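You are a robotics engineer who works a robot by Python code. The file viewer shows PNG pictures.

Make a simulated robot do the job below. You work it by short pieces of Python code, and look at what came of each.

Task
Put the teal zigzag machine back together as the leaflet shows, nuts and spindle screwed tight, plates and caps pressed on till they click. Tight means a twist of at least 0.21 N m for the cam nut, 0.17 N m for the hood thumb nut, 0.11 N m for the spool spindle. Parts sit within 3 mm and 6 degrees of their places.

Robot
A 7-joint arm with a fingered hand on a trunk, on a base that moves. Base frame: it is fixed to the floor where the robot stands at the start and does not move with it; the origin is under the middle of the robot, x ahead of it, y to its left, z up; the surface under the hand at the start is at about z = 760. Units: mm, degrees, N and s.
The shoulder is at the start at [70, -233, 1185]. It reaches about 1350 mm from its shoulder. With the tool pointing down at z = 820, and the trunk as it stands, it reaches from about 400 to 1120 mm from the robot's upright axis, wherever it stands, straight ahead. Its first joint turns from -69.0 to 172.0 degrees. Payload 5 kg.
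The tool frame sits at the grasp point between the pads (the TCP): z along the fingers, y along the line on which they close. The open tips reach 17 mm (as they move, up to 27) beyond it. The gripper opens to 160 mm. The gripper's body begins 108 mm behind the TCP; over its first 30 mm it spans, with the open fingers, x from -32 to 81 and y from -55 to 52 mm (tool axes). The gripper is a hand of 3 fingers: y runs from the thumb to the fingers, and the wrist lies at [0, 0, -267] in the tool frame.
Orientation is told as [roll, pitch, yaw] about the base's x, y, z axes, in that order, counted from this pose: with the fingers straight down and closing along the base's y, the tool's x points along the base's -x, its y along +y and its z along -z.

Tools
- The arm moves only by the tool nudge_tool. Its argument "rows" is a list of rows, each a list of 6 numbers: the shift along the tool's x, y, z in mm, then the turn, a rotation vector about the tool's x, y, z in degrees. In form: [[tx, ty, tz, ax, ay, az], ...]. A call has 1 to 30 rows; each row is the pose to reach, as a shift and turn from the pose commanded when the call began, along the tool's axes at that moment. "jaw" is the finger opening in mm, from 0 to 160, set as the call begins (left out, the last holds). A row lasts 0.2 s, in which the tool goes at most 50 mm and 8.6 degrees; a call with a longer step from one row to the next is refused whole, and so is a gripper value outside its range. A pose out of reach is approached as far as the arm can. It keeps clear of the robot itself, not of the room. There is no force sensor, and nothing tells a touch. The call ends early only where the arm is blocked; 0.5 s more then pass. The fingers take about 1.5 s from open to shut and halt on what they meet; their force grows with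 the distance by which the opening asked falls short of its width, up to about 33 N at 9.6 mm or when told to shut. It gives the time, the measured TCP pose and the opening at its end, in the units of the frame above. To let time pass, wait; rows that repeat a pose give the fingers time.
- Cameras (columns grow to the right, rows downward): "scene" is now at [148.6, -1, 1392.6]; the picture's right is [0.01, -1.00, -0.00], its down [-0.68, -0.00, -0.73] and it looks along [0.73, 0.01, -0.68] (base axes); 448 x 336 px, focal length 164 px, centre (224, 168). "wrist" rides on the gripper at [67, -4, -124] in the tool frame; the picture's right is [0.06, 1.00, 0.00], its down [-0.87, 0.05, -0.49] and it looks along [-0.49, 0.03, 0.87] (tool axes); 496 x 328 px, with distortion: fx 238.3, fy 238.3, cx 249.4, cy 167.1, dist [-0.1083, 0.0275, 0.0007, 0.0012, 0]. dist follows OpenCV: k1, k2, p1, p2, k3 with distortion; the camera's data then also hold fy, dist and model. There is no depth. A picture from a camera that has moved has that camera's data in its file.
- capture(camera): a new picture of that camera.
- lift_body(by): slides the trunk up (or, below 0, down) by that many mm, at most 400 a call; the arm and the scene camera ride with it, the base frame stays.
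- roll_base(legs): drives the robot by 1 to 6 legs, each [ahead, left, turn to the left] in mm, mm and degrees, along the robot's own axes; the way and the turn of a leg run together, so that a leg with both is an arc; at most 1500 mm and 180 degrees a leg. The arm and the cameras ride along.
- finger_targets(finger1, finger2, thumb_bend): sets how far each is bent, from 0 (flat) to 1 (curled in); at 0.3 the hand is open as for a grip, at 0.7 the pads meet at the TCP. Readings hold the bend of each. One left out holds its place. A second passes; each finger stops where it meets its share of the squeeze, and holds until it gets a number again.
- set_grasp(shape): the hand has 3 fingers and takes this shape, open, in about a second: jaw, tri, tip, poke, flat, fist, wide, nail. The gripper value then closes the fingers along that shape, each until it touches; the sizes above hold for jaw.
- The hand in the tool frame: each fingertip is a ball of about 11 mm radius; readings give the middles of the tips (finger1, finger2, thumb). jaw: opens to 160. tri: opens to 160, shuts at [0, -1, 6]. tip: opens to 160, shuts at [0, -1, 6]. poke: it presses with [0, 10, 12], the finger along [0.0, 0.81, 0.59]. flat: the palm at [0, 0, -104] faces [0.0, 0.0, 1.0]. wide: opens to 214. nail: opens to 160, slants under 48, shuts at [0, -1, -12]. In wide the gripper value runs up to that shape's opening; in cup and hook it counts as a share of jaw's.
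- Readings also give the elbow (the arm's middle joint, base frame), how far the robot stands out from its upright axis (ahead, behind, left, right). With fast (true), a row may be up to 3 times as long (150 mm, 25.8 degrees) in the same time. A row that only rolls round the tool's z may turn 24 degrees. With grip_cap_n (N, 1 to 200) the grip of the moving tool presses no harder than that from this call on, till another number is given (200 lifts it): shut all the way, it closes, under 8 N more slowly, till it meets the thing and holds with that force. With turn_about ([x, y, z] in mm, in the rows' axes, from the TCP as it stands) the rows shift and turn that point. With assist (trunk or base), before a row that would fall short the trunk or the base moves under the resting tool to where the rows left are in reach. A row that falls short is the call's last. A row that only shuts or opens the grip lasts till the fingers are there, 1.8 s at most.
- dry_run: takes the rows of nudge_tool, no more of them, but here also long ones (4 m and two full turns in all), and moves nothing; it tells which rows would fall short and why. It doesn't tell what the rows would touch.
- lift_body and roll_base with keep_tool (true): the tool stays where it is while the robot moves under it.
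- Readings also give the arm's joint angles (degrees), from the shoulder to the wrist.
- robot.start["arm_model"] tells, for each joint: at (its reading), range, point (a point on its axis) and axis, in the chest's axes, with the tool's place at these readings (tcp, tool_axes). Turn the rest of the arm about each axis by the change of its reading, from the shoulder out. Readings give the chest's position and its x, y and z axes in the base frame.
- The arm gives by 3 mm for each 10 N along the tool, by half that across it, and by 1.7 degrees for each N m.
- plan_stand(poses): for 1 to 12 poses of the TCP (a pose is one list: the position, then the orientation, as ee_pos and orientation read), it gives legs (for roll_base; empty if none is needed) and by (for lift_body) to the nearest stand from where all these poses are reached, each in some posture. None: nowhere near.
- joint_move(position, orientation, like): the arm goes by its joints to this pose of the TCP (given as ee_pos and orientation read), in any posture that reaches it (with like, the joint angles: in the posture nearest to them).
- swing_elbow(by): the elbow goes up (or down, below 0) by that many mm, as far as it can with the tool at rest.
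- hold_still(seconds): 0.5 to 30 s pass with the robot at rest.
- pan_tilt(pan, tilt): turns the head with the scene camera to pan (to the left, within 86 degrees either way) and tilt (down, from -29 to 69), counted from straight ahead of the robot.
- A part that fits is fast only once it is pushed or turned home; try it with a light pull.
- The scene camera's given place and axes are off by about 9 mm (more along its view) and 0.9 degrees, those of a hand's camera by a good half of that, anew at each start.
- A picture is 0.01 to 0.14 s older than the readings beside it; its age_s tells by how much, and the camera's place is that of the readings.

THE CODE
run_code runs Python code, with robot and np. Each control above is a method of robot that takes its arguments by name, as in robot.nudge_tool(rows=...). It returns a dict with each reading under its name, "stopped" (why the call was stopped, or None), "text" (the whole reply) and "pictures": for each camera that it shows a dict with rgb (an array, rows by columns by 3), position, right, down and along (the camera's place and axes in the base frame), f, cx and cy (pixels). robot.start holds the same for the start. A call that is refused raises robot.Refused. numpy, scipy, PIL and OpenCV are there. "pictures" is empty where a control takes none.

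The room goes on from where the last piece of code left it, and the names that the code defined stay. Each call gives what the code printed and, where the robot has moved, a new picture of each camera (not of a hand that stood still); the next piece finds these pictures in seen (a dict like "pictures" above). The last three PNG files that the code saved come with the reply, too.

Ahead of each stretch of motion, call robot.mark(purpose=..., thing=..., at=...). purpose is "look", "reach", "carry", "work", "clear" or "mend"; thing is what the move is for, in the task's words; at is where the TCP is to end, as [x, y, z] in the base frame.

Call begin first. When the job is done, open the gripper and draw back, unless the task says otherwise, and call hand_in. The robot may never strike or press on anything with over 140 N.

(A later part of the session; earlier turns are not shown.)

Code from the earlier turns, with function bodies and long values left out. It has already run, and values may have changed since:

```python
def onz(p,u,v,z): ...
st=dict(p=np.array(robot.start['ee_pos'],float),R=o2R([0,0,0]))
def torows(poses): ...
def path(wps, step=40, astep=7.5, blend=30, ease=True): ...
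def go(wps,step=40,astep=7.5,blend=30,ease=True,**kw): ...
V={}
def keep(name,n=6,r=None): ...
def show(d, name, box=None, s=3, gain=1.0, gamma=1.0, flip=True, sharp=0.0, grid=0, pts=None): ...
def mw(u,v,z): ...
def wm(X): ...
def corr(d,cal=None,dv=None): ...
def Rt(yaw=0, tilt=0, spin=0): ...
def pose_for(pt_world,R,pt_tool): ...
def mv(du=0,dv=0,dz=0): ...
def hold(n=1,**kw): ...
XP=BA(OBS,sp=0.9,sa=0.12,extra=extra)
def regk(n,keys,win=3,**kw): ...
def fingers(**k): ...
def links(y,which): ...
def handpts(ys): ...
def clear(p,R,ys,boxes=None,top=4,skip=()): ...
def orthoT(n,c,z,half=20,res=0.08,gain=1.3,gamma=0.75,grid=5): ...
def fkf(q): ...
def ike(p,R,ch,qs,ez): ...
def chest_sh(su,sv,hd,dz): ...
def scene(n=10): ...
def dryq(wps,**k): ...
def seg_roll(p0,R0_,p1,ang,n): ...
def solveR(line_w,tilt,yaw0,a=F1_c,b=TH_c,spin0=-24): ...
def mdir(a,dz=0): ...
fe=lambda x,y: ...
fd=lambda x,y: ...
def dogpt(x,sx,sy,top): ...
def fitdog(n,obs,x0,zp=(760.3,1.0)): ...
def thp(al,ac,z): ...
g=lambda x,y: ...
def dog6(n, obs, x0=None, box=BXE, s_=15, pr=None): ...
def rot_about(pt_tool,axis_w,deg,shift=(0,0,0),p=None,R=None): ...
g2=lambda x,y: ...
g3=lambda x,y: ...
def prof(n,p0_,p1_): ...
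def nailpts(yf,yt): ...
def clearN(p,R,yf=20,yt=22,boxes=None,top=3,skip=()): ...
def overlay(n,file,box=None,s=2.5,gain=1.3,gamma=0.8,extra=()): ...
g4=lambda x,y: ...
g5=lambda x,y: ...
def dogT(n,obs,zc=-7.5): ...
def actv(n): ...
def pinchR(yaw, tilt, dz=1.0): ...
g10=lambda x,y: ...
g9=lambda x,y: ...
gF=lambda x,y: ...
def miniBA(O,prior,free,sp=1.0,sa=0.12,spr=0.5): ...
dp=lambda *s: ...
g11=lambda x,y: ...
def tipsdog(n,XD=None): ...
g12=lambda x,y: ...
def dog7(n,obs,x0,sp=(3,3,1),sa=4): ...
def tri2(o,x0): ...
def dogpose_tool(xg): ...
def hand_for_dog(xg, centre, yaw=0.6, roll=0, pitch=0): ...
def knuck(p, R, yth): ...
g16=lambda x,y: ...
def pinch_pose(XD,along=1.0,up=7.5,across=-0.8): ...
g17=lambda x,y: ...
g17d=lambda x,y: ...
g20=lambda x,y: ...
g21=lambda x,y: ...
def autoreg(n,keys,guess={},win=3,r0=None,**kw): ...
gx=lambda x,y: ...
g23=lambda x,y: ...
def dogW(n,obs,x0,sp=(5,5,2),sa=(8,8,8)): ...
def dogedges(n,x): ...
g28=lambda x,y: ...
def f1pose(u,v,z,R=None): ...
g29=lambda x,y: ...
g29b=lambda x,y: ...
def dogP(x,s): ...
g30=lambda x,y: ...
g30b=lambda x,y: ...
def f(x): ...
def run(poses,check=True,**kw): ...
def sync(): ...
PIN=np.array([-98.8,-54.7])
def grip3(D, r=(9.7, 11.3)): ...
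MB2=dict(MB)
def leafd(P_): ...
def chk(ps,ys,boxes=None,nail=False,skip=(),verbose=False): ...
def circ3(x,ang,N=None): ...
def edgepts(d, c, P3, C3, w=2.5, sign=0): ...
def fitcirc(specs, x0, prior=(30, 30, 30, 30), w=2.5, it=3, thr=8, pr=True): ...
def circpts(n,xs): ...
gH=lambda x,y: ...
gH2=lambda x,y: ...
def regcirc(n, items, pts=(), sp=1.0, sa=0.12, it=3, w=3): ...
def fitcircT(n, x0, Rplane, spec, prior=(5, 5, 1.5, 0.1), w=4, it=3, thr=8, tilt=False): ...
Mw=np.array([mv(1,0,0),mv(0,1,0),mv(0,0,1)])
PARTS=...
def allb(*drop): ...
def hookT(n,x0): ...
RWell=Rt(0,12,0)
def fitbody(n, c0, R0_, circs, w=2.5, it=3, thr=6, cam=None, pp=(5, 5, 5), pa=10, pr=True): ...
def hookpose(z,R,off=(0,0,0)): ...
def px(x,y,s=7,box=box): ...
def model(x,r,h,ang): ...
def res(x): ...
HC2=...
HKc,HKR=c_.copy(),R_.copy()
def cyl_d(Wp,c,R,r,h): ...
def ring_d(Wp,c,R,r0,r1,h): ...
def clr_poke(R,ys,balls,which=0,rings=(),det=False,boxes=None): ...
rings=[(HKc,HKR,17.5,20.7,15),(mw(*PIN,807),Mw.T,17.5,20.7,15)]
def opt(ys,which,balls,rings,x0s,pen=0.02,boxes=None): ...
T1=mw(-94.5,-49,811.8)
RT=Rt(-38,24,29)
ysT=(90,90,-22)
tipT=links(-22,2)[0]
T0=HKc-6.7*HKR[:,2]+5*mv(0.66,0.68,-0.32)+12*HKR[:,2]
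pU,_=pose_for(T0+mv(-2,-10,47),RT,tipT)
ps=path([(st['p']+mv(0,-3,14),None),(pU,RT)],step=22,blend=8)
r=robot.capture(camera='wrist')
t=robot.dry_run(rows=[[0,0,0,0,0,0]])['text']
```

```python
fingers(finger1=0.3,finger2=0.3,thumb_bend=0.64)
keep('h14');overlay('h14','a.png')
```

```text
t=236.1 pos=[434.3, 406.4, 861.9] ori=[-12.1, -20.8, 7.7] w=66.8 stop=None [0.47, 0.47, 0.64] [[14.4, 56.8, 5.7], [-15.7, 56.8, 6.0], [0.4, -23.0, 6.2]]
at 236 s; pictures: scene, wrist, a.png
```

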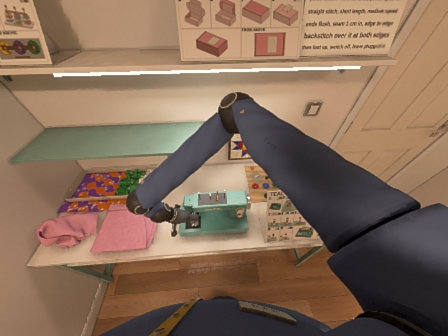

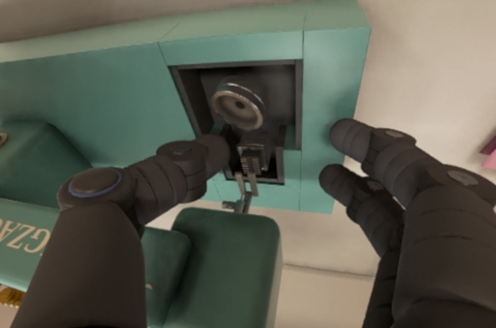

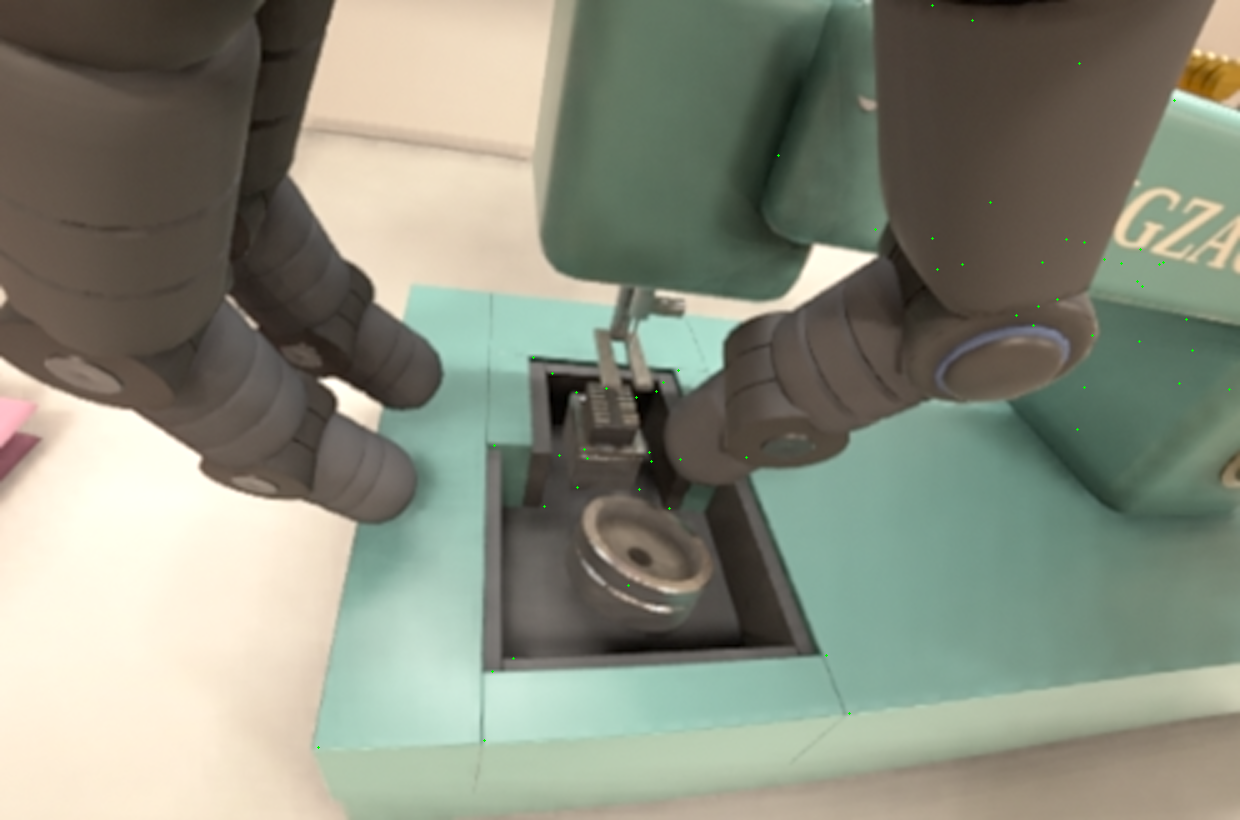

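```python
fingers(finger1=0.3,finger2=0.3)
keep('h14')
regk('h14',['wFL','wFR','nBL','wBL','seamR','seamL','bedFL'])
d=V['h14'];c=corr(d)
pa,Ra=actv('h14');print('act',wm(pa).round(2),'cmd',wm(st['p']).round(2),'meas',wm(d['meas'][0]).round(2))
c_,R_,pts=fitbody('h14',HKc,HKR,HC2,cam=c)
ax=Mw@R_[:,2];print('rim',wm(c_).round(2),'axis',ax.round(3),'tilt',np.degrees(np.arccos(ax[2])),'bottom',wm(c_-15*R_[:,2]).round(2),'lowest',wm(c_-15*R_[:,2])[2]-20.71*np.hypot(ax[0],ax[1]))
show(d,'a.png',(195,65,285,145),11,gain=2.2,gamma=0.8,pts=pts)
```

```text
t=237.4 pos=[434.3, 406.4, 861.9] ori=[-12.1, -20.8, 7.7] w=85.2 stop=None [0.37, 0.38, 0.64] [[14.3, 74.8, 8.0], [-15.5, 73.2, 8.2], [0.0, -23.5, 5.0]]
h14 dv [ 0.7  -1.21 -0.47 -0.03 -0.01 -0.16] res [-1.5  0.3 -0.1 -0.2 -0.4  0.1 -1.2 -0.7  0.3  1.2  2.1 -1.1  0.2  0.1]
act [-113.84  -51.42  861.3 ] cmd [-113.08  -50.31  863.28] meas [-114.33  -51.5   861.9 ]
h14 d [ 0.68  0.26 -0.58  0.88 -0.53] n [32, 21, 3, 36, 33, 28] res [-0.11, 0.19, 0.21, 0.1, -0.2, 0.36] c [443.42 386.45 812.36] axis [ 0.27 -0.15  0.95]
rim [-92.75 -47.58 812.36] axis [0.21 0.22 0.95] tilt 17.88948429339087 bottom [-95.97 -50.88 798.08] lowest 791.7225981070962
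at 237 s; pictures: scene, wrist, a.png
```

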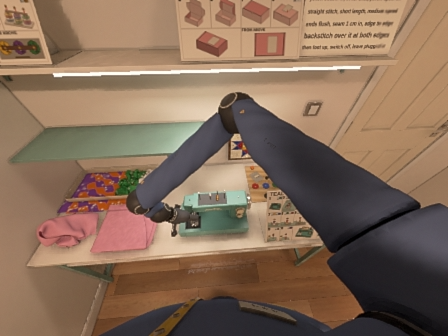

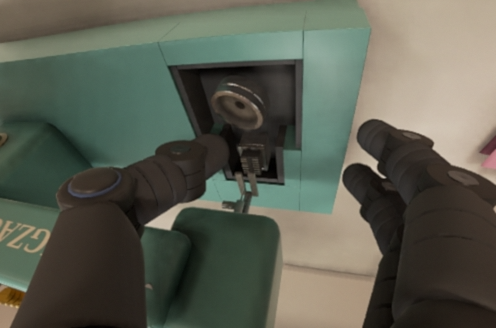

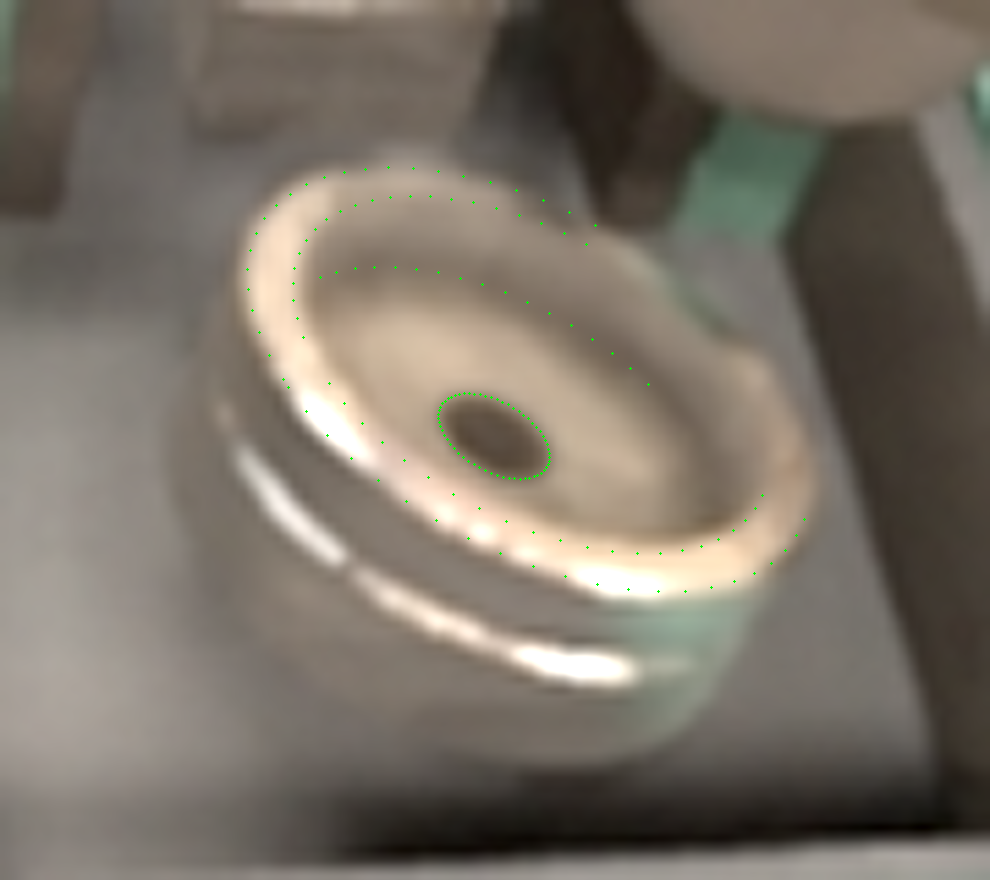

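```python
HKc=(HKc+c_)/2
tipT=np.array([0.2,-23.2,5.4]);OFF=mv(1.0,1.1,1.6)
T0=HKc-6.7*HKR[:,2]+4.5*mv(0.64,0.70,-0.31)+12*HKR[:,2];print(wm(T0))
p1=pose_for(T0+mv(0,-1,20),RT,tipT)[0]+OFF
print(clear(p1,RT,(74,74,-23),boxes=MB2))
go([(p1,RT)],step=7)
print(st['r']['bend'],st['r']['fingertips'])
```

```text
[-88.95 -43.24 816.36]
[(-4.6, 'bedL', 'f20'), (11.6, 'arm', 'th2'), (15.2, 'head', 'th1'), (19.8, 'ledNR', 'th0')]
t=238.9 pos=[445.8, 406.8, 838.5] ori=[-12.1, -20.9, 7.6] w=99.9 stop=None err [-0.03  0.28  0.11] [ 0.08 -0.05  0.08]
[0.3, 0.3, 0.64] [[14.6, 91.0, 5.6], [-14.9, 90.1, 6.3], [0.1, -22.6, 5.8]]
at 239 s; pictures: scene, wrist
```

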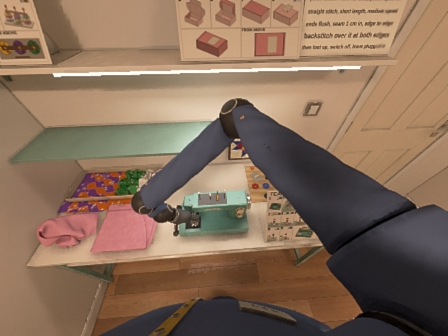

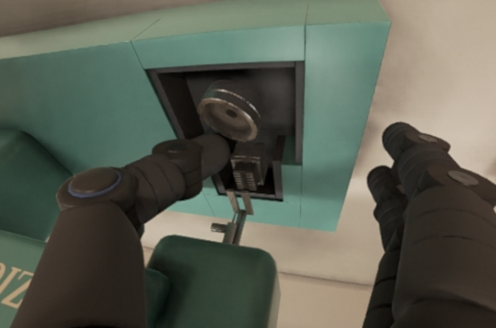

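```python
keep('h15');regk('h15',['wFL','wFR','nBL','wBL','seamR','bedFL'])
d=V['h15'];c=corr(d)
pa,Ra=actv('h15');print('act',wm(pa).round(2),'cmd',wm(st['p']).round(2),'meas',wm(d['meas'][0]).round(2))
c_,R_,pts=fitbody('h15',HKc,HKR,[(20.71,0,90,200,0),(17.5,0,90,190,1),(4.15,-6.7,0,360,1),(20.71,0,200,330,-1),(17.5,0,200,330,1)],cam=c)
print('rim',wm(c_).round(2),'thumb',wm(pa+Ra@tipT).round(2),'T0',wm(T0).round(2))
tipT=np.array([0.2,-22.9,5.6])
OFF=st['p']-pa
p2=pose_for(T0,RT,tipT)[0]+OFF
print(clear(p2-OFF,RT,(90,90,-23),boxes=MB2))
```

```text
h15 dv [ 0.33 -1.74  0.3   0.03 -0.02 -0.16] res [-1.   0.1 -0.2 -0.5 -0.1  0.2 -1.1 -0.2  1.   0.3  1.5 -0. ]
act [-111.41  -40.77  836.84] cmd [-111.6   -40.29  838.39] meas [-111.88  -40.25  838.5 ]
h15 d [ 1.02  1.01 -0.71  1.93 -0.41] n [28, 22, 36, 33, 28] res [-0.19, 0.27, 0.16, 0.12, -0.47] c [444.27 386.11 811.61] axis [ 0.25 -0.16  0.95]
rim [-92.21 -46.85 811.61] thumb [-87.76 -43.61 836.43] T0 [-88.95 -43.24 816.36]
[(11.5, 'bedL', 'f20'), (13.4, 'floor', 'th0'), (13.7, 'ledNR', 'th0'), (14.0, 'arm', 'palm')]
at 239 s; pictures: none, as the robot has not moved
```

```python
T0=mw(-88.7,-43.1,816.1)
def TP(dv_): return (pose_for(T0+mv(*dv_),RT,tipT)[0]+OFF,RT)
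run([TP(q) for q in [(0.5,0,13),(0,0,6),(0,0,2),(0,0,-0.2),(0,0,-1.5),(-0.6,-0.8,-1.7),(-1.2,-1.7,-1.9),(-1.9,-2.6,-2.1),(-2.6,-3.6,-2.3)]])
keep('h16');regk('h16',['wFL','wFR','nBL','wBL','seamR'])
d=V['h16'];c=corr(d);pa,Ra=actv('h16');print('thumb',wm(pa+Ra@d['tips'][2]).round(2),d['tips'][2])
show(d,'a.png',(170,70,310,190),8,gain=2.2,gamma=0.8,pts=circpts('h16',[[PIN[0],PIN[1],807,20.7],[PIN[0],PIN[1],800.3,4.1]]))
```

```text
t=241.2 pos=[439.7, 411.6, 817.6] ori=[-12.2, -20.9, 7.6] w=101.8 stop=None err [-2.22  2.68  1.58] [-0.01 -0.06  0.05]
h16 dv [ 0.63 -1.72  0.07 -0.11 -0.03 -0.07] res [ 5.1 -0.5 -0.6  0.  -0.5 -0.1 -0.7 -0.   0.3  1.3]
thumb [-92.85 -48.52 817.63] [ -0.4 -24.6   4.6]
at 241 s; pictures: scene, wrist, a.png
```

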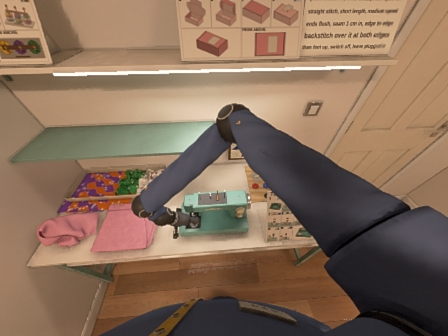

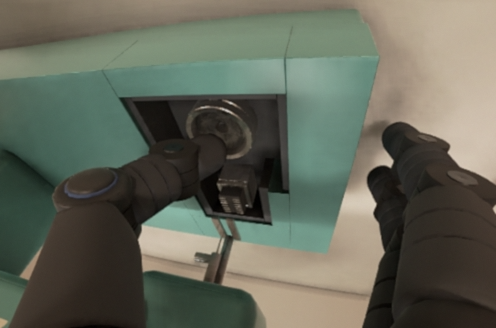

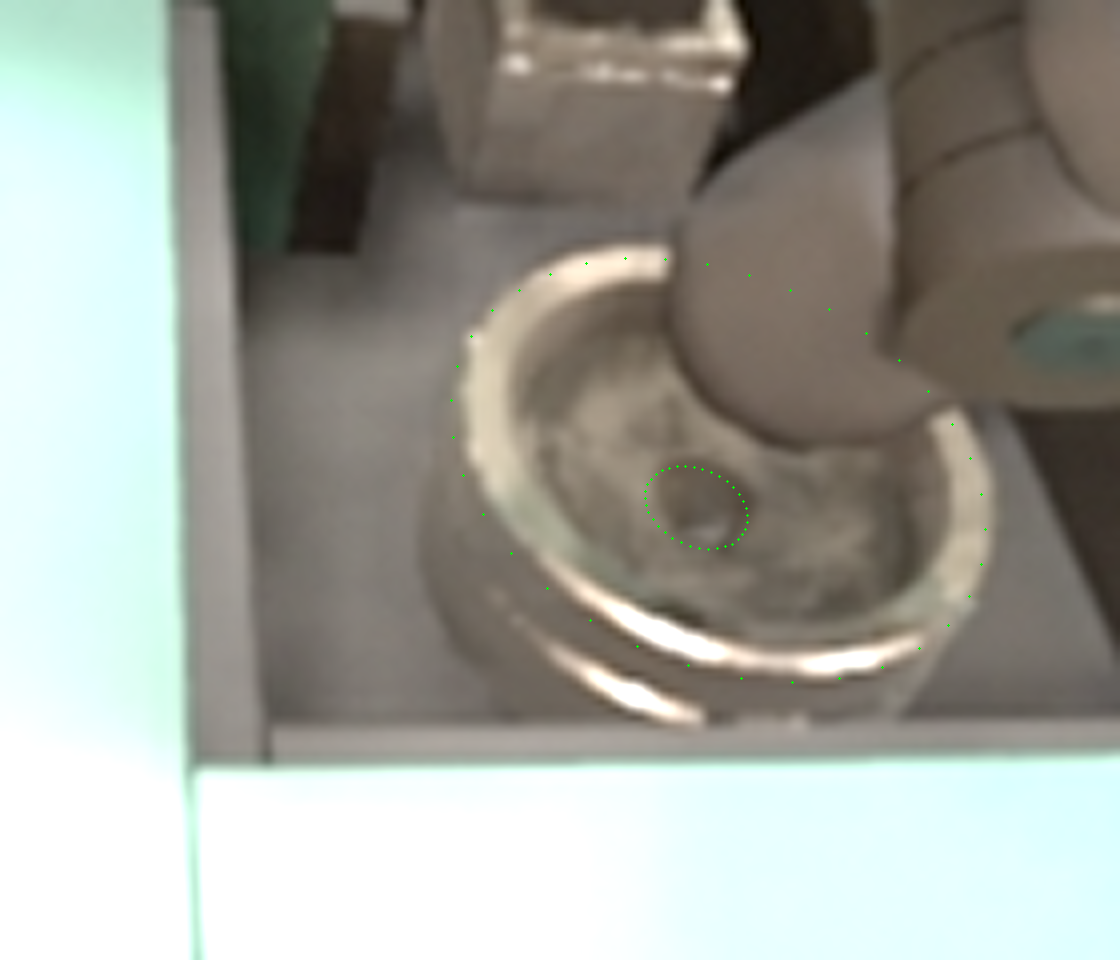

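```python
regk('h16',['wFR','nBL','wBL','seamR','bedFL','lFLb'])
d=V['h16'];c=corr(d);pa,Ra=actv('h16');print('thumb',wm(pa+Ra@d['tips'][2]).round(2),d['tips'],wm(pa),wm(st['p']-OFF))
c_,R_,pts=fitbody('h16',mw(*PIN,807.5),Mw.T,[(20.71,0,100,215,-1),(17.5,0,100,215,1),(20.71,0,280,375,-1),(17.5,0,280,375,1),(4.15,-6.7,0,180,1)],cam=c)
ax=Mw@R_[:,2];print('rim',wm(c_).round(2),'axis',ax.round(3))
show(d,'a.png',(170,70,310,190),8,gain=2.2,gamma=0.8,pts=pts)
print(clear(pa,Ra,(90,90,-24),boxes=MB2))
show(d,'b.png',None,2.5,gain=1.5,gamma=0.8)
```

```text
h16 dv [ 0.95 -1.    0.74 -0.05  0.08 -0.33] res [-0.8 -0.3 -0.3 -0.6 -0.9 -0.9  0.1  1.   0.3  0.2  0.7  0.2]
thumb [-93.14 -48.45 818.05] [[ 14.6  91.    5.6]
 [-14.9  90.1   6.3]
 [ -0.4 -24.6   4.6]] [-117.99  -45.57  817.23] [-114.71  -43.97  814.47]
h16 d [ 0.7   1.21  0.   -0.12  0.5 ] n [29, 29, 23, 23, 18] res [-0.15, 0.21, -0.29, 0.22, 0.15] c [436.38 390.18 807.5 ] axis [ 0.   -0.01  1.  ]
rim [-98.1  -53.49 807.5 ] axis [0.01 0.   1.  ]
[(13.8, 'floor', 'th0'), (17.0, 'bedL', 'f20'), (18.1, 'table', 'f10'), (19.3, 'ledR', 'th0')]
at 241 s; pictures: a.png, b.png
```

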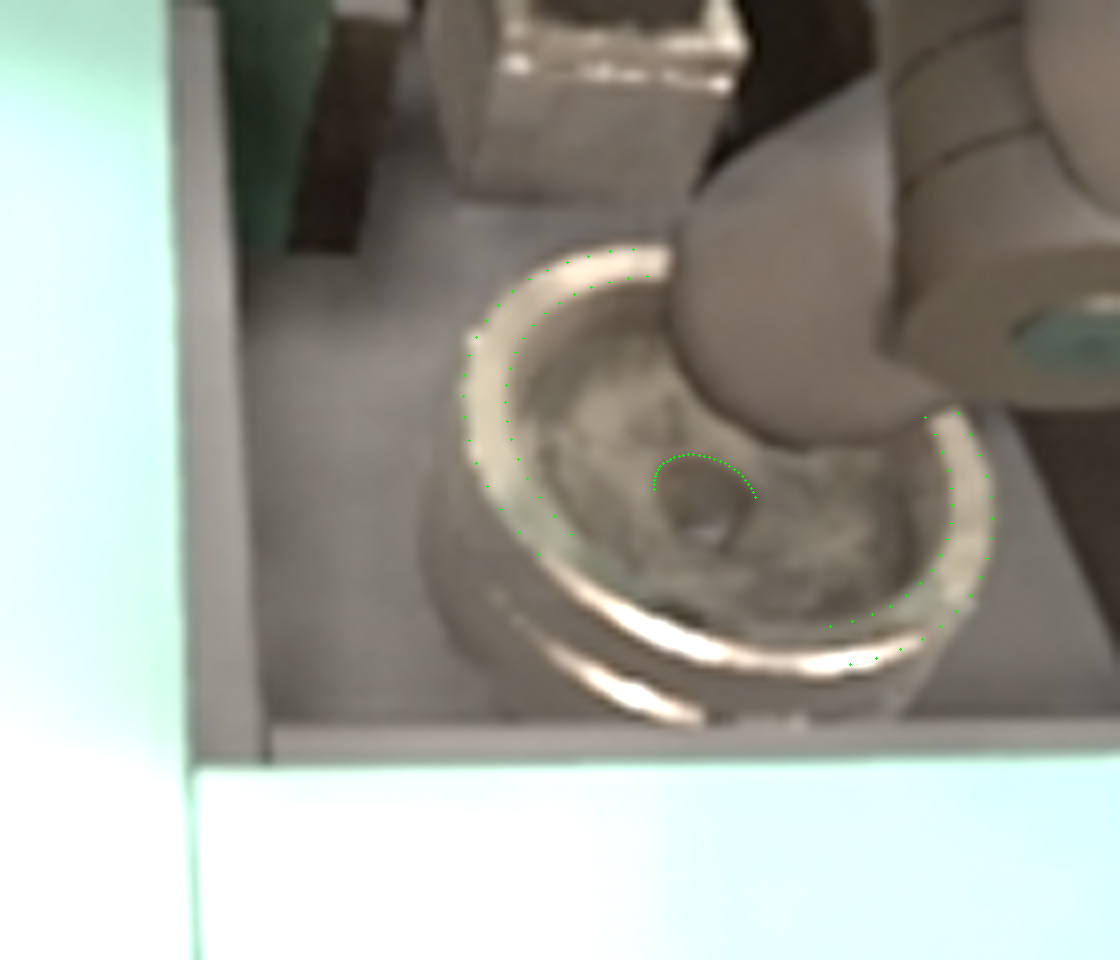

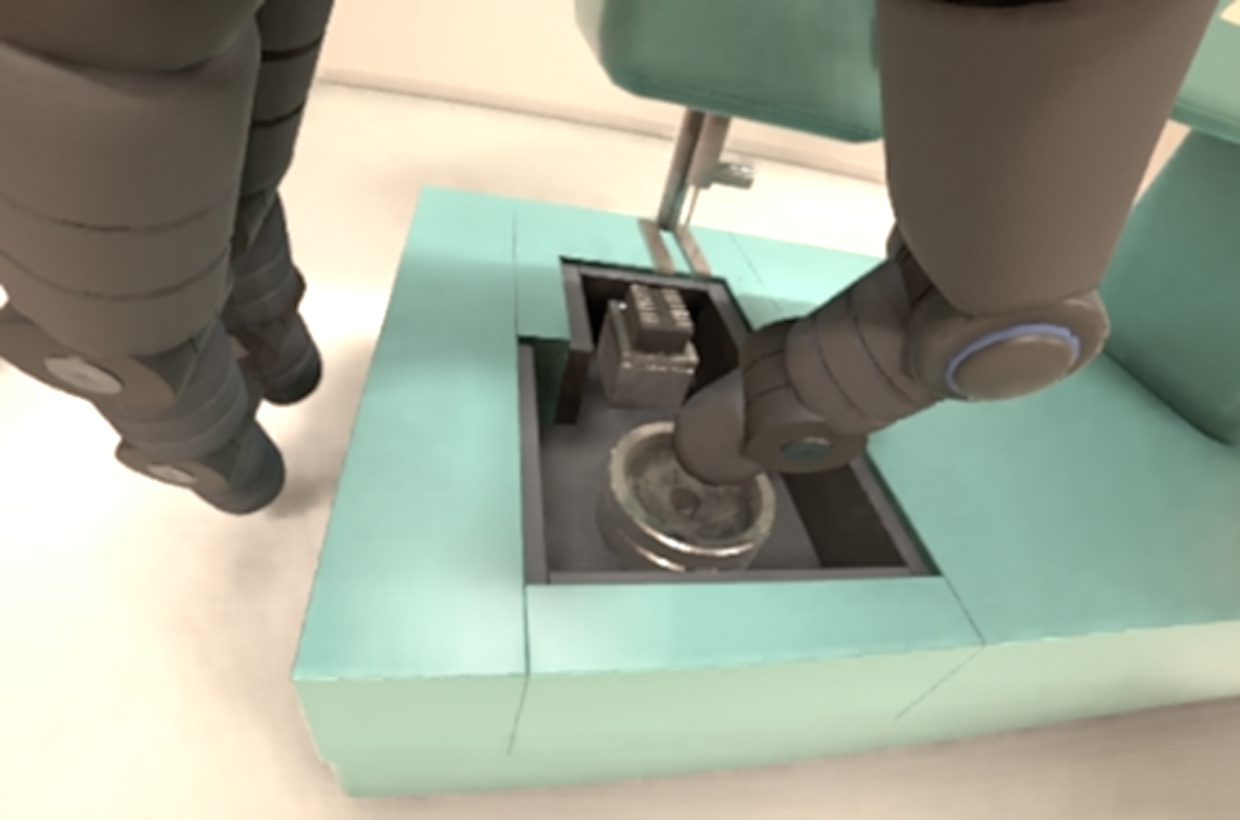

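```python
HOOK=np.array([-98.4,-54.0,807.3])
PARTS['hookin']=((-119,-75,792),(-78,-33,807.5))
for k in PARTS:
    lo,hi=PARTS[k]
CASE=np.array([346.0,114.8,778.85])
for yaw in (-30,-20,-10,0,10):
    R=Rt(yaw,4,0);p=pose_for(mw(CASE[0],CASE[1],780.3),R,(0,0,-12.3))[0]
    print(yaw,clearN(p,R,33,35,boxes=allb('case','board','table'),top=3))
Rc=Rt(-15,4,0)
W2=[(st['p']+mv(0,-3,22),None),(mw(-105,-85,885),Rt(-20,18,15)),(mw(-30,-125,945),RWell),(mw(175,-90,1020),RWell),(mw(205,60,1025),Rt(-5,8,0)),(mw(310,125,965),Rc),(mw(346,112,835),Rc)]
ps=path(W2,step=42)
chk(ps[:5],(90,90,-23),boxes=allb('hookin','floor'));chk(ps[2:],(40,40,40),boxes=allb(),nail=True);chk(ps[2:12],(70,70,-40),boxes=allb())
print(len(ps),[wm(p).round(0) for p,R in ps[:5]]);print(robot.dry_run(rows=torows(ps[:30]))['text'][:200])
```

```text
-30 [(3.1, 'red', 'f21'), (19.7, 'blue', 'f20'), (27.6, 'nut1', 'th0')]
-20 [(10.5, 'red', 'f21'), (19.0, 'nut1', 'th0'), (25.9, 'blue', 'f20')]
-10 [(9.3, 'nut1', 'th1'), (19.3, 'red', 'f21'), (32.2, 'blue', 'f20')]
0 [(0.3, 'nut1', 'th1'), (29.0, 'red', 'f21'), (38.4, 'blue', 'f20')]
10 [(-3.7, 'nut1', 'th1'), (32.5, 'blue', 'th1'), (35.0, 'green', 'th1')]
5 rows [(13.6, 'bedL', 'f20', 0), (19.4, 'arm', 'th2', 0), (22.5, 'head', 'th1', 0), (22.7, 'ledR', 'th0', 0), (26.1, 'bedR', 'th0', 0), (26.4, 'ledNR', 'th0', 0), (27.7, 'ledF', 'th0', 0)]
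19 rows [(23.9, 'leaflet', 'th1', 9), (38.7, 'sp', 'f10', 10), (39.6, 'head', 'f20', 0), (41.5, 'stud2', 'f21', 9), (44.3, 'arm', 'f20', 0), (47.0, 'wheel', 'f10', 13), (50.8, 'col', 'th0', 4)]
10 rows [(28.0, 'sp', 'f20', 9), (31.0, 'stud2', 'f21', 9), (37.5, 'col', 'th0', 5), (37.9, 'head', 'f20', 0), (39.4, 'leaflet', 'th0', 9), (41.6, 'arm', 'th0', 0), (44.7, 'wheel', 'th0', 8)]
21 [array([-114.,  -48.,  838.]), array([-108.,  -73.,  870.]), array([-89., -93., 898.]), array([ -59., -109.,  922.]), array([ -27., -121.,  944.])]
every row is in reach
fingertips at the last pose, as now bent (base frame): [[693.0, 92.0, 828.0], [723.0, 90.0, 830.0], [706.0, -24.0, 830.0]]
at 241 s; pictures: scene, wrist
```

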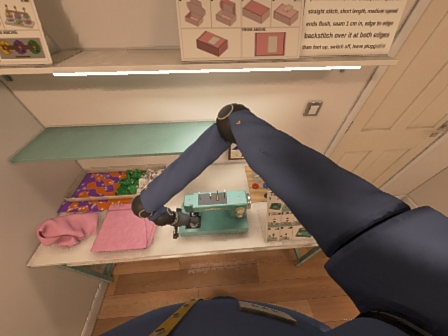

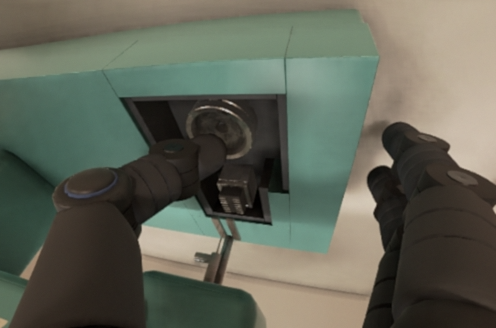

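```python
robot.mark(purpose='clear',thing='hook',at=list(ps[1][0]))
run(ps[:2]);keep('h17')
robot.mark(purpose='reach',thing='bobbin case',at=list(mw(346,115,768)))
run(ps[2:],jaw=47,grip_cap_n=200)
print(st['r']['shape'],st['r']['fingertips'])
keep('c1');overlay('c1','b.png');overlay('h17','a.png')
```

```text
t=242.2 pos=[414.1, 393.6, 870.3] ori=[-7.1, -18.5, 9.1] w=98.4 stop=None err [-1.37 -1.04  0.27] [ 0.04 -0.07 -0.1 ]
t=246.6 pos=[705.4, -1.0, 833.5] ori=[0.1, -4.2, -0.9] w=47.9 stop=None err [-1.03 -1.71 -1.5 ] [ 0.1  -0.2  -0.19]
nail [[14.9, 34.1, -12.4], [-15.0, 33.8, -12.0], [-0.1, -35.2, -13.6]]
at 247 s; pictures: scene, wrist, b.png, a.png
```

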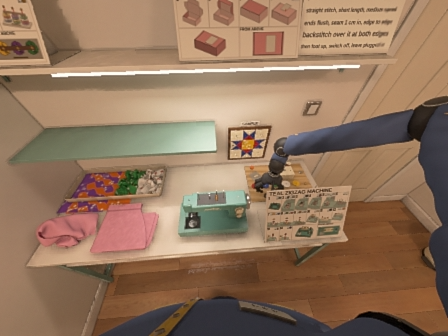

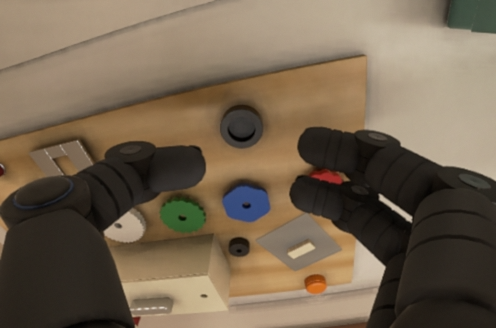

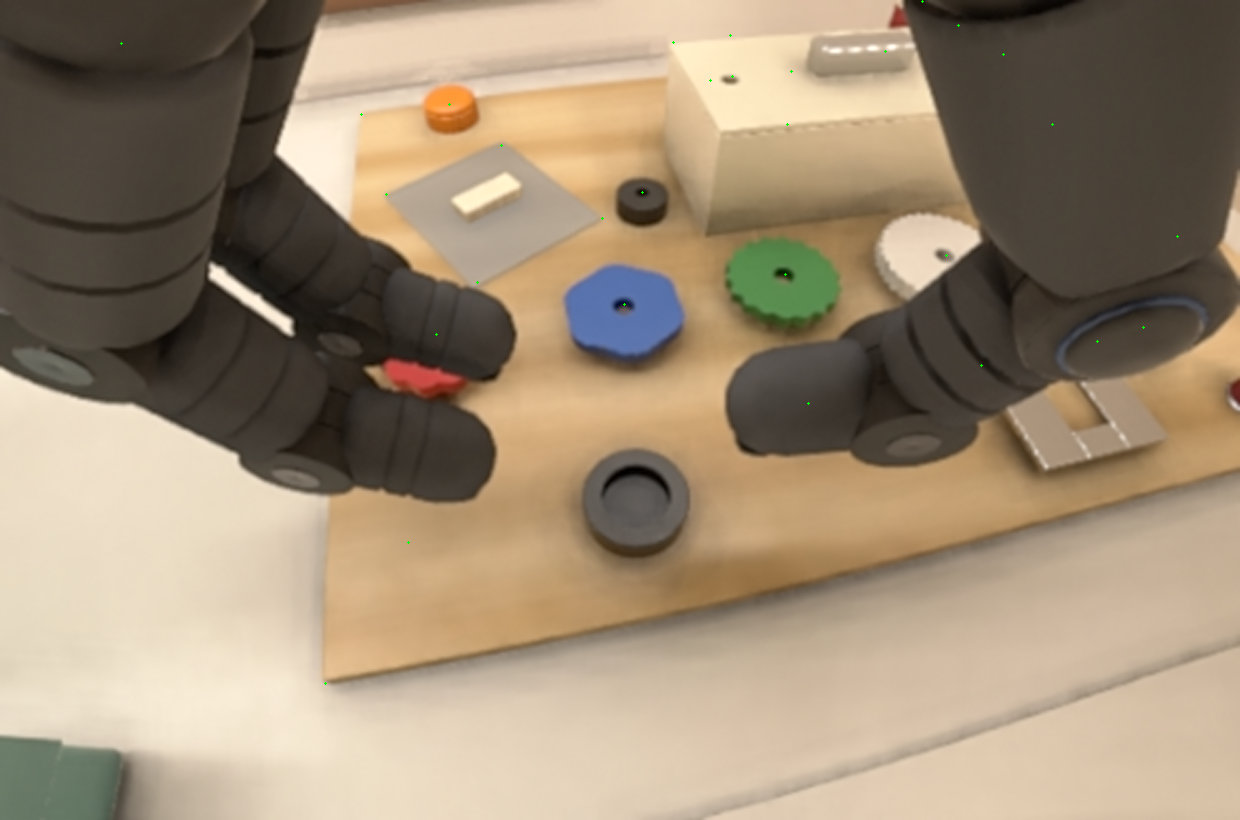

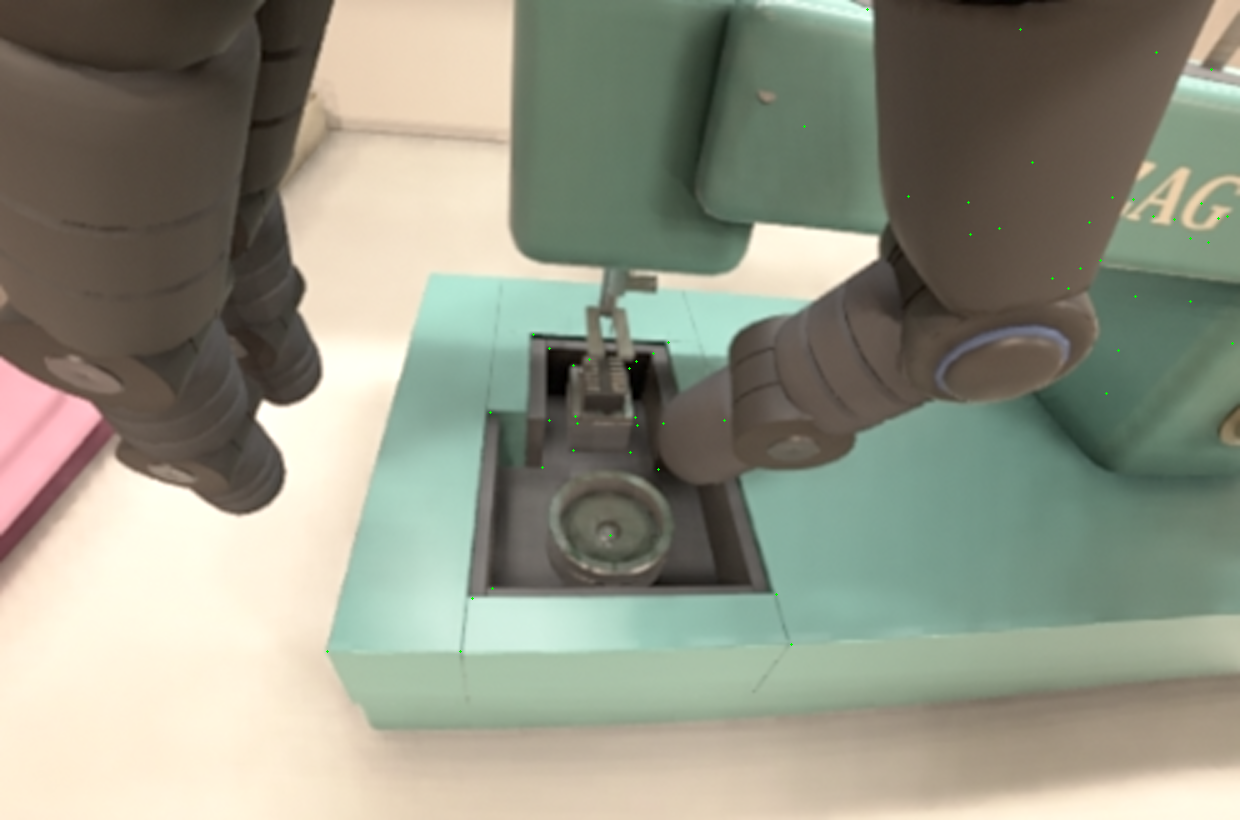

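```python
regk('h17',['wFL','wFR','nBL','wBL','seamR','bedFL','nBR'])
c_,R_,pts=fitbody('h17',mw(*HOOK),Mw.T,[(20.71,0,20,200,0),(17.5,0,20,170,1),(20.71,0,200,340,0),(17.5,0,200,340,1)],cam=corr(V['h17']),pp=(3,3,1.0),pa=1)
print('hook',wm(c_).round(2))
print({k:wm(v).round(1).tolist() for k,v in XP.items() if wm(v)[0]>240})
d=V['c1'];d['dv']=np.zeros(6)
CC=[(17.1,0,10,170,1),(11.1,0,10,170,1),(11.1,0,200,340,0),(17.1,0,200,340,-1),(17.1,-10.3,205,335,1)]
c_,R_,pts=fitbody('c1',mw(*CASE),Mw.T,CC,cam=corr(d),pp=(5,5,1.0),pa=0.3);print('case (unregistered)',wm(c_).round(2))
show(d,'a.png',(215,100,270,155),16,gain=2.0,gamma=0.8,pts=pts)
print('cam tcp',wm(actv('c1')[0]).round(2),'meas',wm(d['meas'][0]).round(2),'cmd',wm(st['p']).round(2))
```

```text
h17 dv [ 0.09 -1.09 -0.23 -0.05  0.02  0.  ] res [-0.4  0.4  0.6 -0.2 -0.2  0.1 -0.5 -0.4 -0.1  2.7  1.  -0.8  0.1 -0. ]
h17 d [ 0.77  0.9  -1.59  1.16 -0.55] n [41, 31, 35, 33] res [0.01, 0.06, -0.38, 0.41] c [436.87 389.82 805.71] axis [-0.02  0.    1.  ]
hook [-97.63 -53.1  805.71]
{'bFL': [253.5, 80.2, 765.0], 'bBL': [253.1, 389.0, 765.1], 'red': [295.9, 192.6, 781.2], 'blue': [367.8, 192.7, 781.3], 'green': [435.0, 196.1, 781.3], 'gear': [507.7, 192.7, 782.8], 'hook': [283.1, 114.5, 777.6], 'lf1': [488.7, -74.4, 922.2], 'lf2': [488.4, -120.1, 848.1], 'lf3': [555.1, -118.9, 846.0], 'lf4': [421.1, -119.9, 846.6], 'hoodL': [462.3, 279.6, 821.2], 'nut1': [421.1, 136.7, 779.0], 'brass': [578.0, 143.0, 778.3], 'purple': [453.1, 353.2, 780.0], 'bFR': [684.7, 79.6, 765.0], 'peg': [645.3, 192.4, 775.1], 'hBL': [445.8, 316.8, 821.9], 'hFL': [445.4, 242.0, 819.3], 'cvF': [312.0, 226.7, 771.6], 'cvL': [272.1, 299.3, 770.2], 'cvB': [331.1, 334.0, 766.3], 'cvR': [372.1, 259.5, 768.9], 'npBL': [494.6, 139.2, 778.1], 'npBR': [551.1, 139.9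, 778.5], 'bob': [616.9, 103.2, 773.8], 'nut2': [391.7, 262.4, 778.3], 'orange': [306.5, 365.9, 776.0], 'spool': [567.3, 345.7, 821.1], 'washer': [654.0, 299.4, 768.5], 'bBR': [683.7, 390.9, 765.0], 'qBR': [404.5, 420.4, 811.9], 'hdlFL': [501.3, 272.3, 831.3], 'hoodL2': [433.6, 277.5, 822.2], 'hBL2': [417.0, 314.2, 821.5], 'hBR2': [571.2, 315.4, 821.3]}
c1 d [ 2.02  0.56 -1.69  0.07 -0.03] n [22, 14, 14, 4, 15] res [0.13, -0.23, -0.28, 0.44, 0.1] c [710.19  -0.42 777.16] axis [-0.  0.  1.]
case (unregistered) [348.02 115.36 777.16]
cam tcp [347.12 109.64 832.77] meas [347.41 110.58 833.5 ] cmd [346. 112. 835.]
at 247 s; pictures: a.png
```

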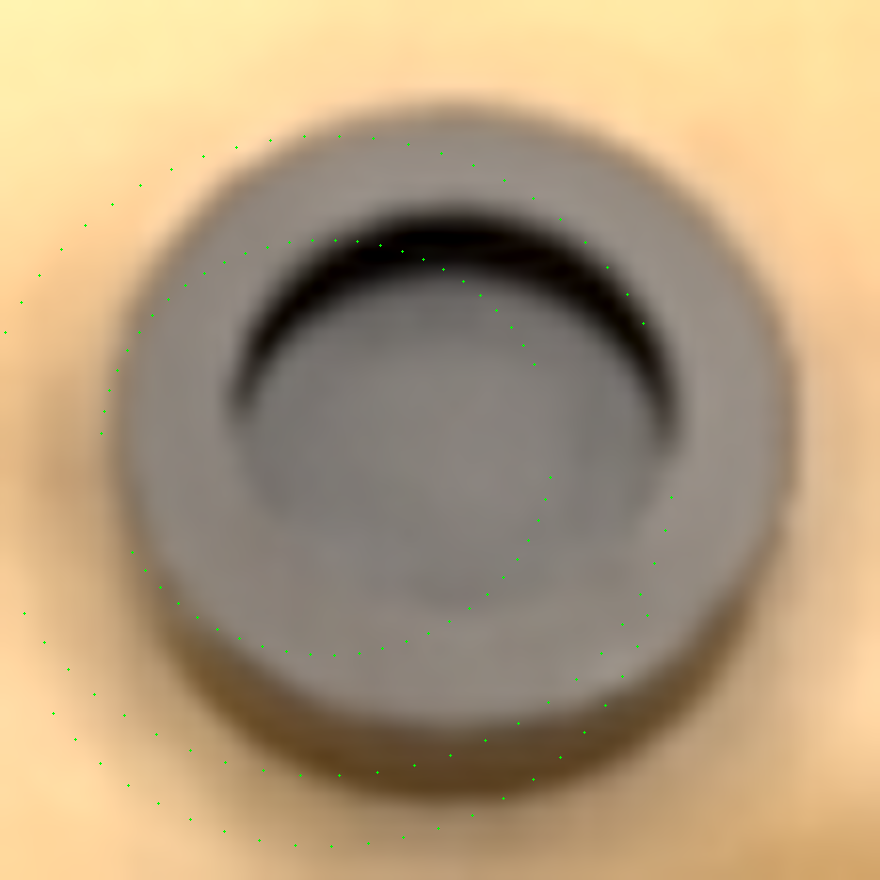

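```python
c=corr(d);g0=onz(c,*px(455,412,16,(215,100,270,155)),778.85);print(wm(g0))
c_,R_,pts=fitbody('c1',g0,Mw.T,CC,cam=c,pp=(5,5,1.0),pa=0.3);print('case (unregistered)',wm(c_).round(2))
show(d,'a.png',(215,100,270,155),16,gain=2.0,gamma=0.8,pts=pts)
for n in ['h8','h9']:
    cc=corr(V[n]);c2,_,_=fitbody(n,c_,Mw.T,CC,cam=cc,pp=(5,5,2.0),pa=0.3,w=4);print(n,wm(c2).round(2))
```

```text
[354.32 114.82 778.85]
c1 d [ 0.48  1.97 -3.16 -1.54  0.05] n [40, 40, 15, 35, 33] res [-0.17, 0.19, -0.17, 0.38, -0.09] c [713.25  -6.63 775.69] axis [0.03 0.01 1.  ]
case (unregistered) [354.8  116.79 775.69]
h8 d [-0.12 -1.1   2.36 -1.88  0.05] n [39, 40, 29, 35, 32] res [-0.16, 0.12, -0.16, 0.52, -0.12] c [712.16  -6.79 778.05] axis [0.03 0.01 1.  ]
h8 [354.69 115.69 778.05]
h9 d [-1.29 -0.91  1.21 -1.51  0.62] n [40, 40, 29, 22, 12] res [-0.28, 0.3, -0.02, 0.37, -0.23] c [712.06  -5.61 776.91] axis [ 0.03 -0.    1.  ]
h9 [353.52 115.89 776.91]
at 247 s; pictures: a.png
```

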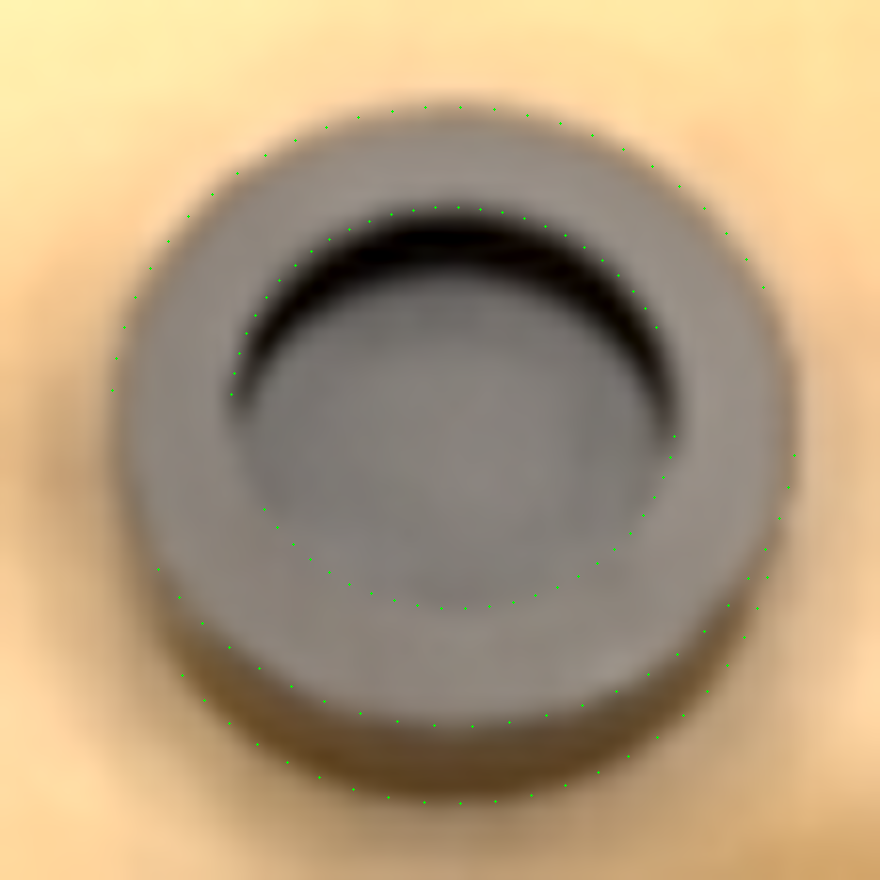

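```python
CASE=np.array([354.4,115.4,777.5]);Rc=Rt(-20,4,0)
OFF=st['p']-(0.5*actv('c1')[0]+0.5*d['meas'][0]);print(Mw@OFF)
pg=pose_for(mw(CASE[0],CASE[1],778),Rc,(0,2.6,-12.3))[0];print(wm(pg),clearN(pg,Rc,31,33,boxes=allb('case','board','table')))
go([(pg+OFF+mv(0,-1,25),Rc),(pg+OFF+mv(0,0,4),Rc)],step=22,blend=8,jaw=42)
keep('c2');d=V['c2']
RPc=Rc.T@Mw.T
cT,RT_,pts=fitbody('c2',Rc.T@(mw(*CASE)-pg-mv(0,0,4)),RPc,CC,pp=(5,5,2),pa=0.3,w=5)
show(d,'a.png',(180,100,320,210),7,gain=1.6,gamma=0.8,pts=pts);print(d['tips'])
```

```text
[-1.26  1.89  1.86]
[357.14 115.32 765.73] [(10.7, 'red', 'f21'), (14.8, 'nut1', 'th0'), (20.4, 'blue', 'f20')]
t=248.6 pos=[714.0, -7.3, 771.5] ori=[0.1, -3.8, -5.5] w=40.3 stop=None err [ 0.08  0.27 -0.09] [0.12 0.19 0.21]
c2 d [ 0.32 -0.29 -1.45 -0.57 -0.25] n [40, 40, 13, 5, 31] res [0.02, 0.01, 0.17, 0.46, -0.05] c [ 0.58  2.2  -6.38] axis [-0.08  0.01 -1.  ]
[[ 14.6  33.1 -10.7]
 [-15.   32.2 -11. ]
 [  0.4 -34.  -13.2]]
at 249 s; pictures: scene, wrist, a.png
```

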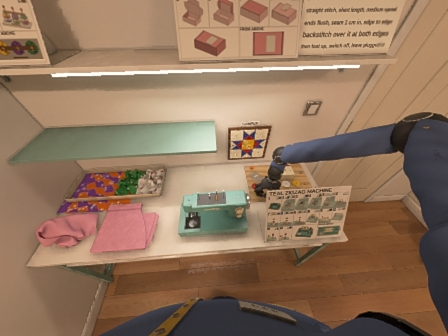

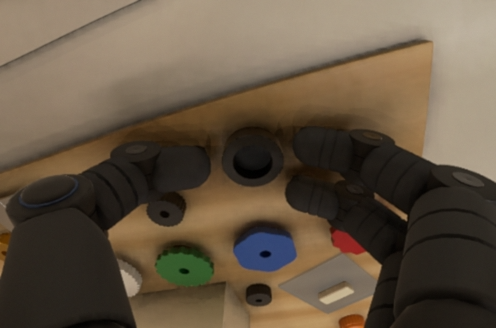

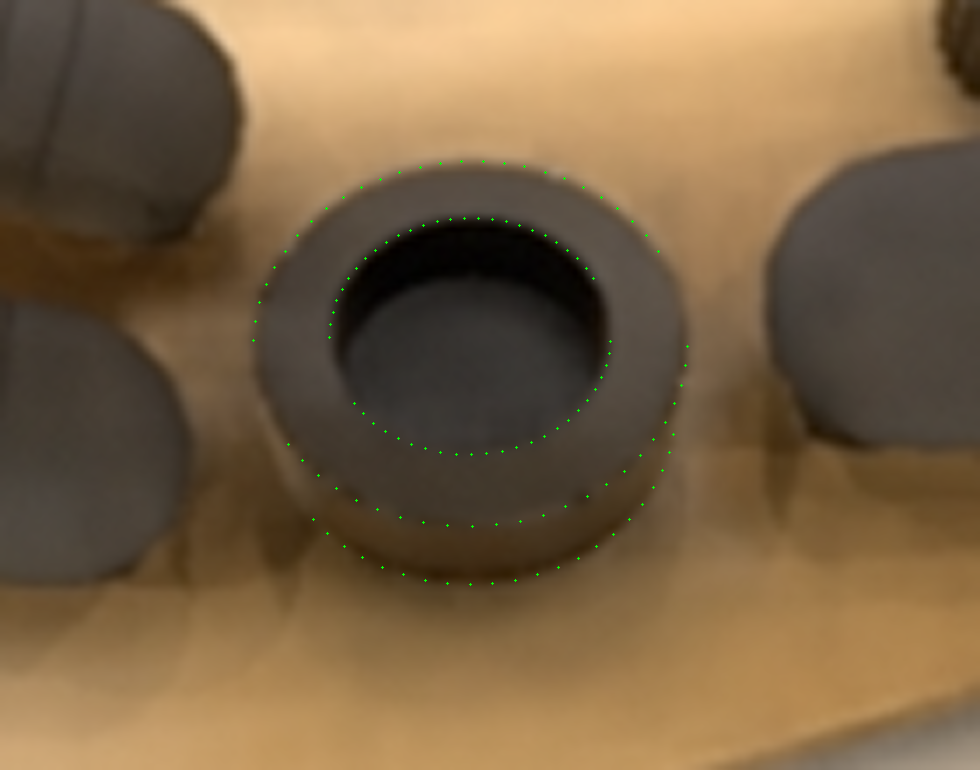

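```python
go([(st['p']+Rc@np.array([0.6,-0.4,0])*1+mv(0,0,-6.0),Rc)],step=4,jaw=36)
print(st['r']['fingertips'])
hold(1,jaw=0,grip_cap_n=8)
keep('c3');d=V['c3']
cT,RT_,pts=fitbody('c3',np.array([0,2.6,-12.3]),RPc,[(17.1,0,60,120,1),(11.1,0,10,170,1),(17.1,0,230,320,-1),(17.1,-10.3,225,315,1)],pp=(5,5,2),pa=2,w=4)
show(d,'a.png',(180,100,320,210),7,gain=1.8,gamma=0.8,pts=pts);print(d['tips'])
def tiprel(n,c,R,r):
    for t in V[n]['tips']:
        m=R.T@(t-c);print('   tip radial',(np.hypot(m[0],m[1])-r).round(1),'above top',m[2].round(1))
tiprel('c3',cT,RT_,17.1)
```

```text
t=249.7 pos=[712.8, -7.9, 768.6] ori=[0.2, -3.7, -5.5] w=35.7 stop=None err [-0.48  0.01  3.05] [0.23 0.28 0.21]
[[14.6, 28.0, -13.6], [-14.6, 27.9, -10.4], [-0.6, -29.0, -13.1]]
t=251.0 pos=[713.0, -8.2, 768.3] ori=[0.2, -3.7, -5.6] w=26.3 stop=None err [-0.28 -0.29  2.75] [0.23 0.28 0.11]
c3 d [ 0.26 -0.09 -0.44  1.87 -1.83] n [12, 40, 8, 17] res [0.34, -0.09, -0.2, 0.06] c [  0.03   2.32 -11.86] axis [-0.03  0.02 -1.  ]
[[ 15.   22.8 -13.4]
 [-15.2  22.1 -12.4]
 [  0.  -25.6 -13.8]]
   tip radial 8.3 above top 1.5
   tip radial 7.8 above top 1.3
   tip radial 10.9 above top 1.4
at 251 s; pictures: scene, wrist, a.png
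```

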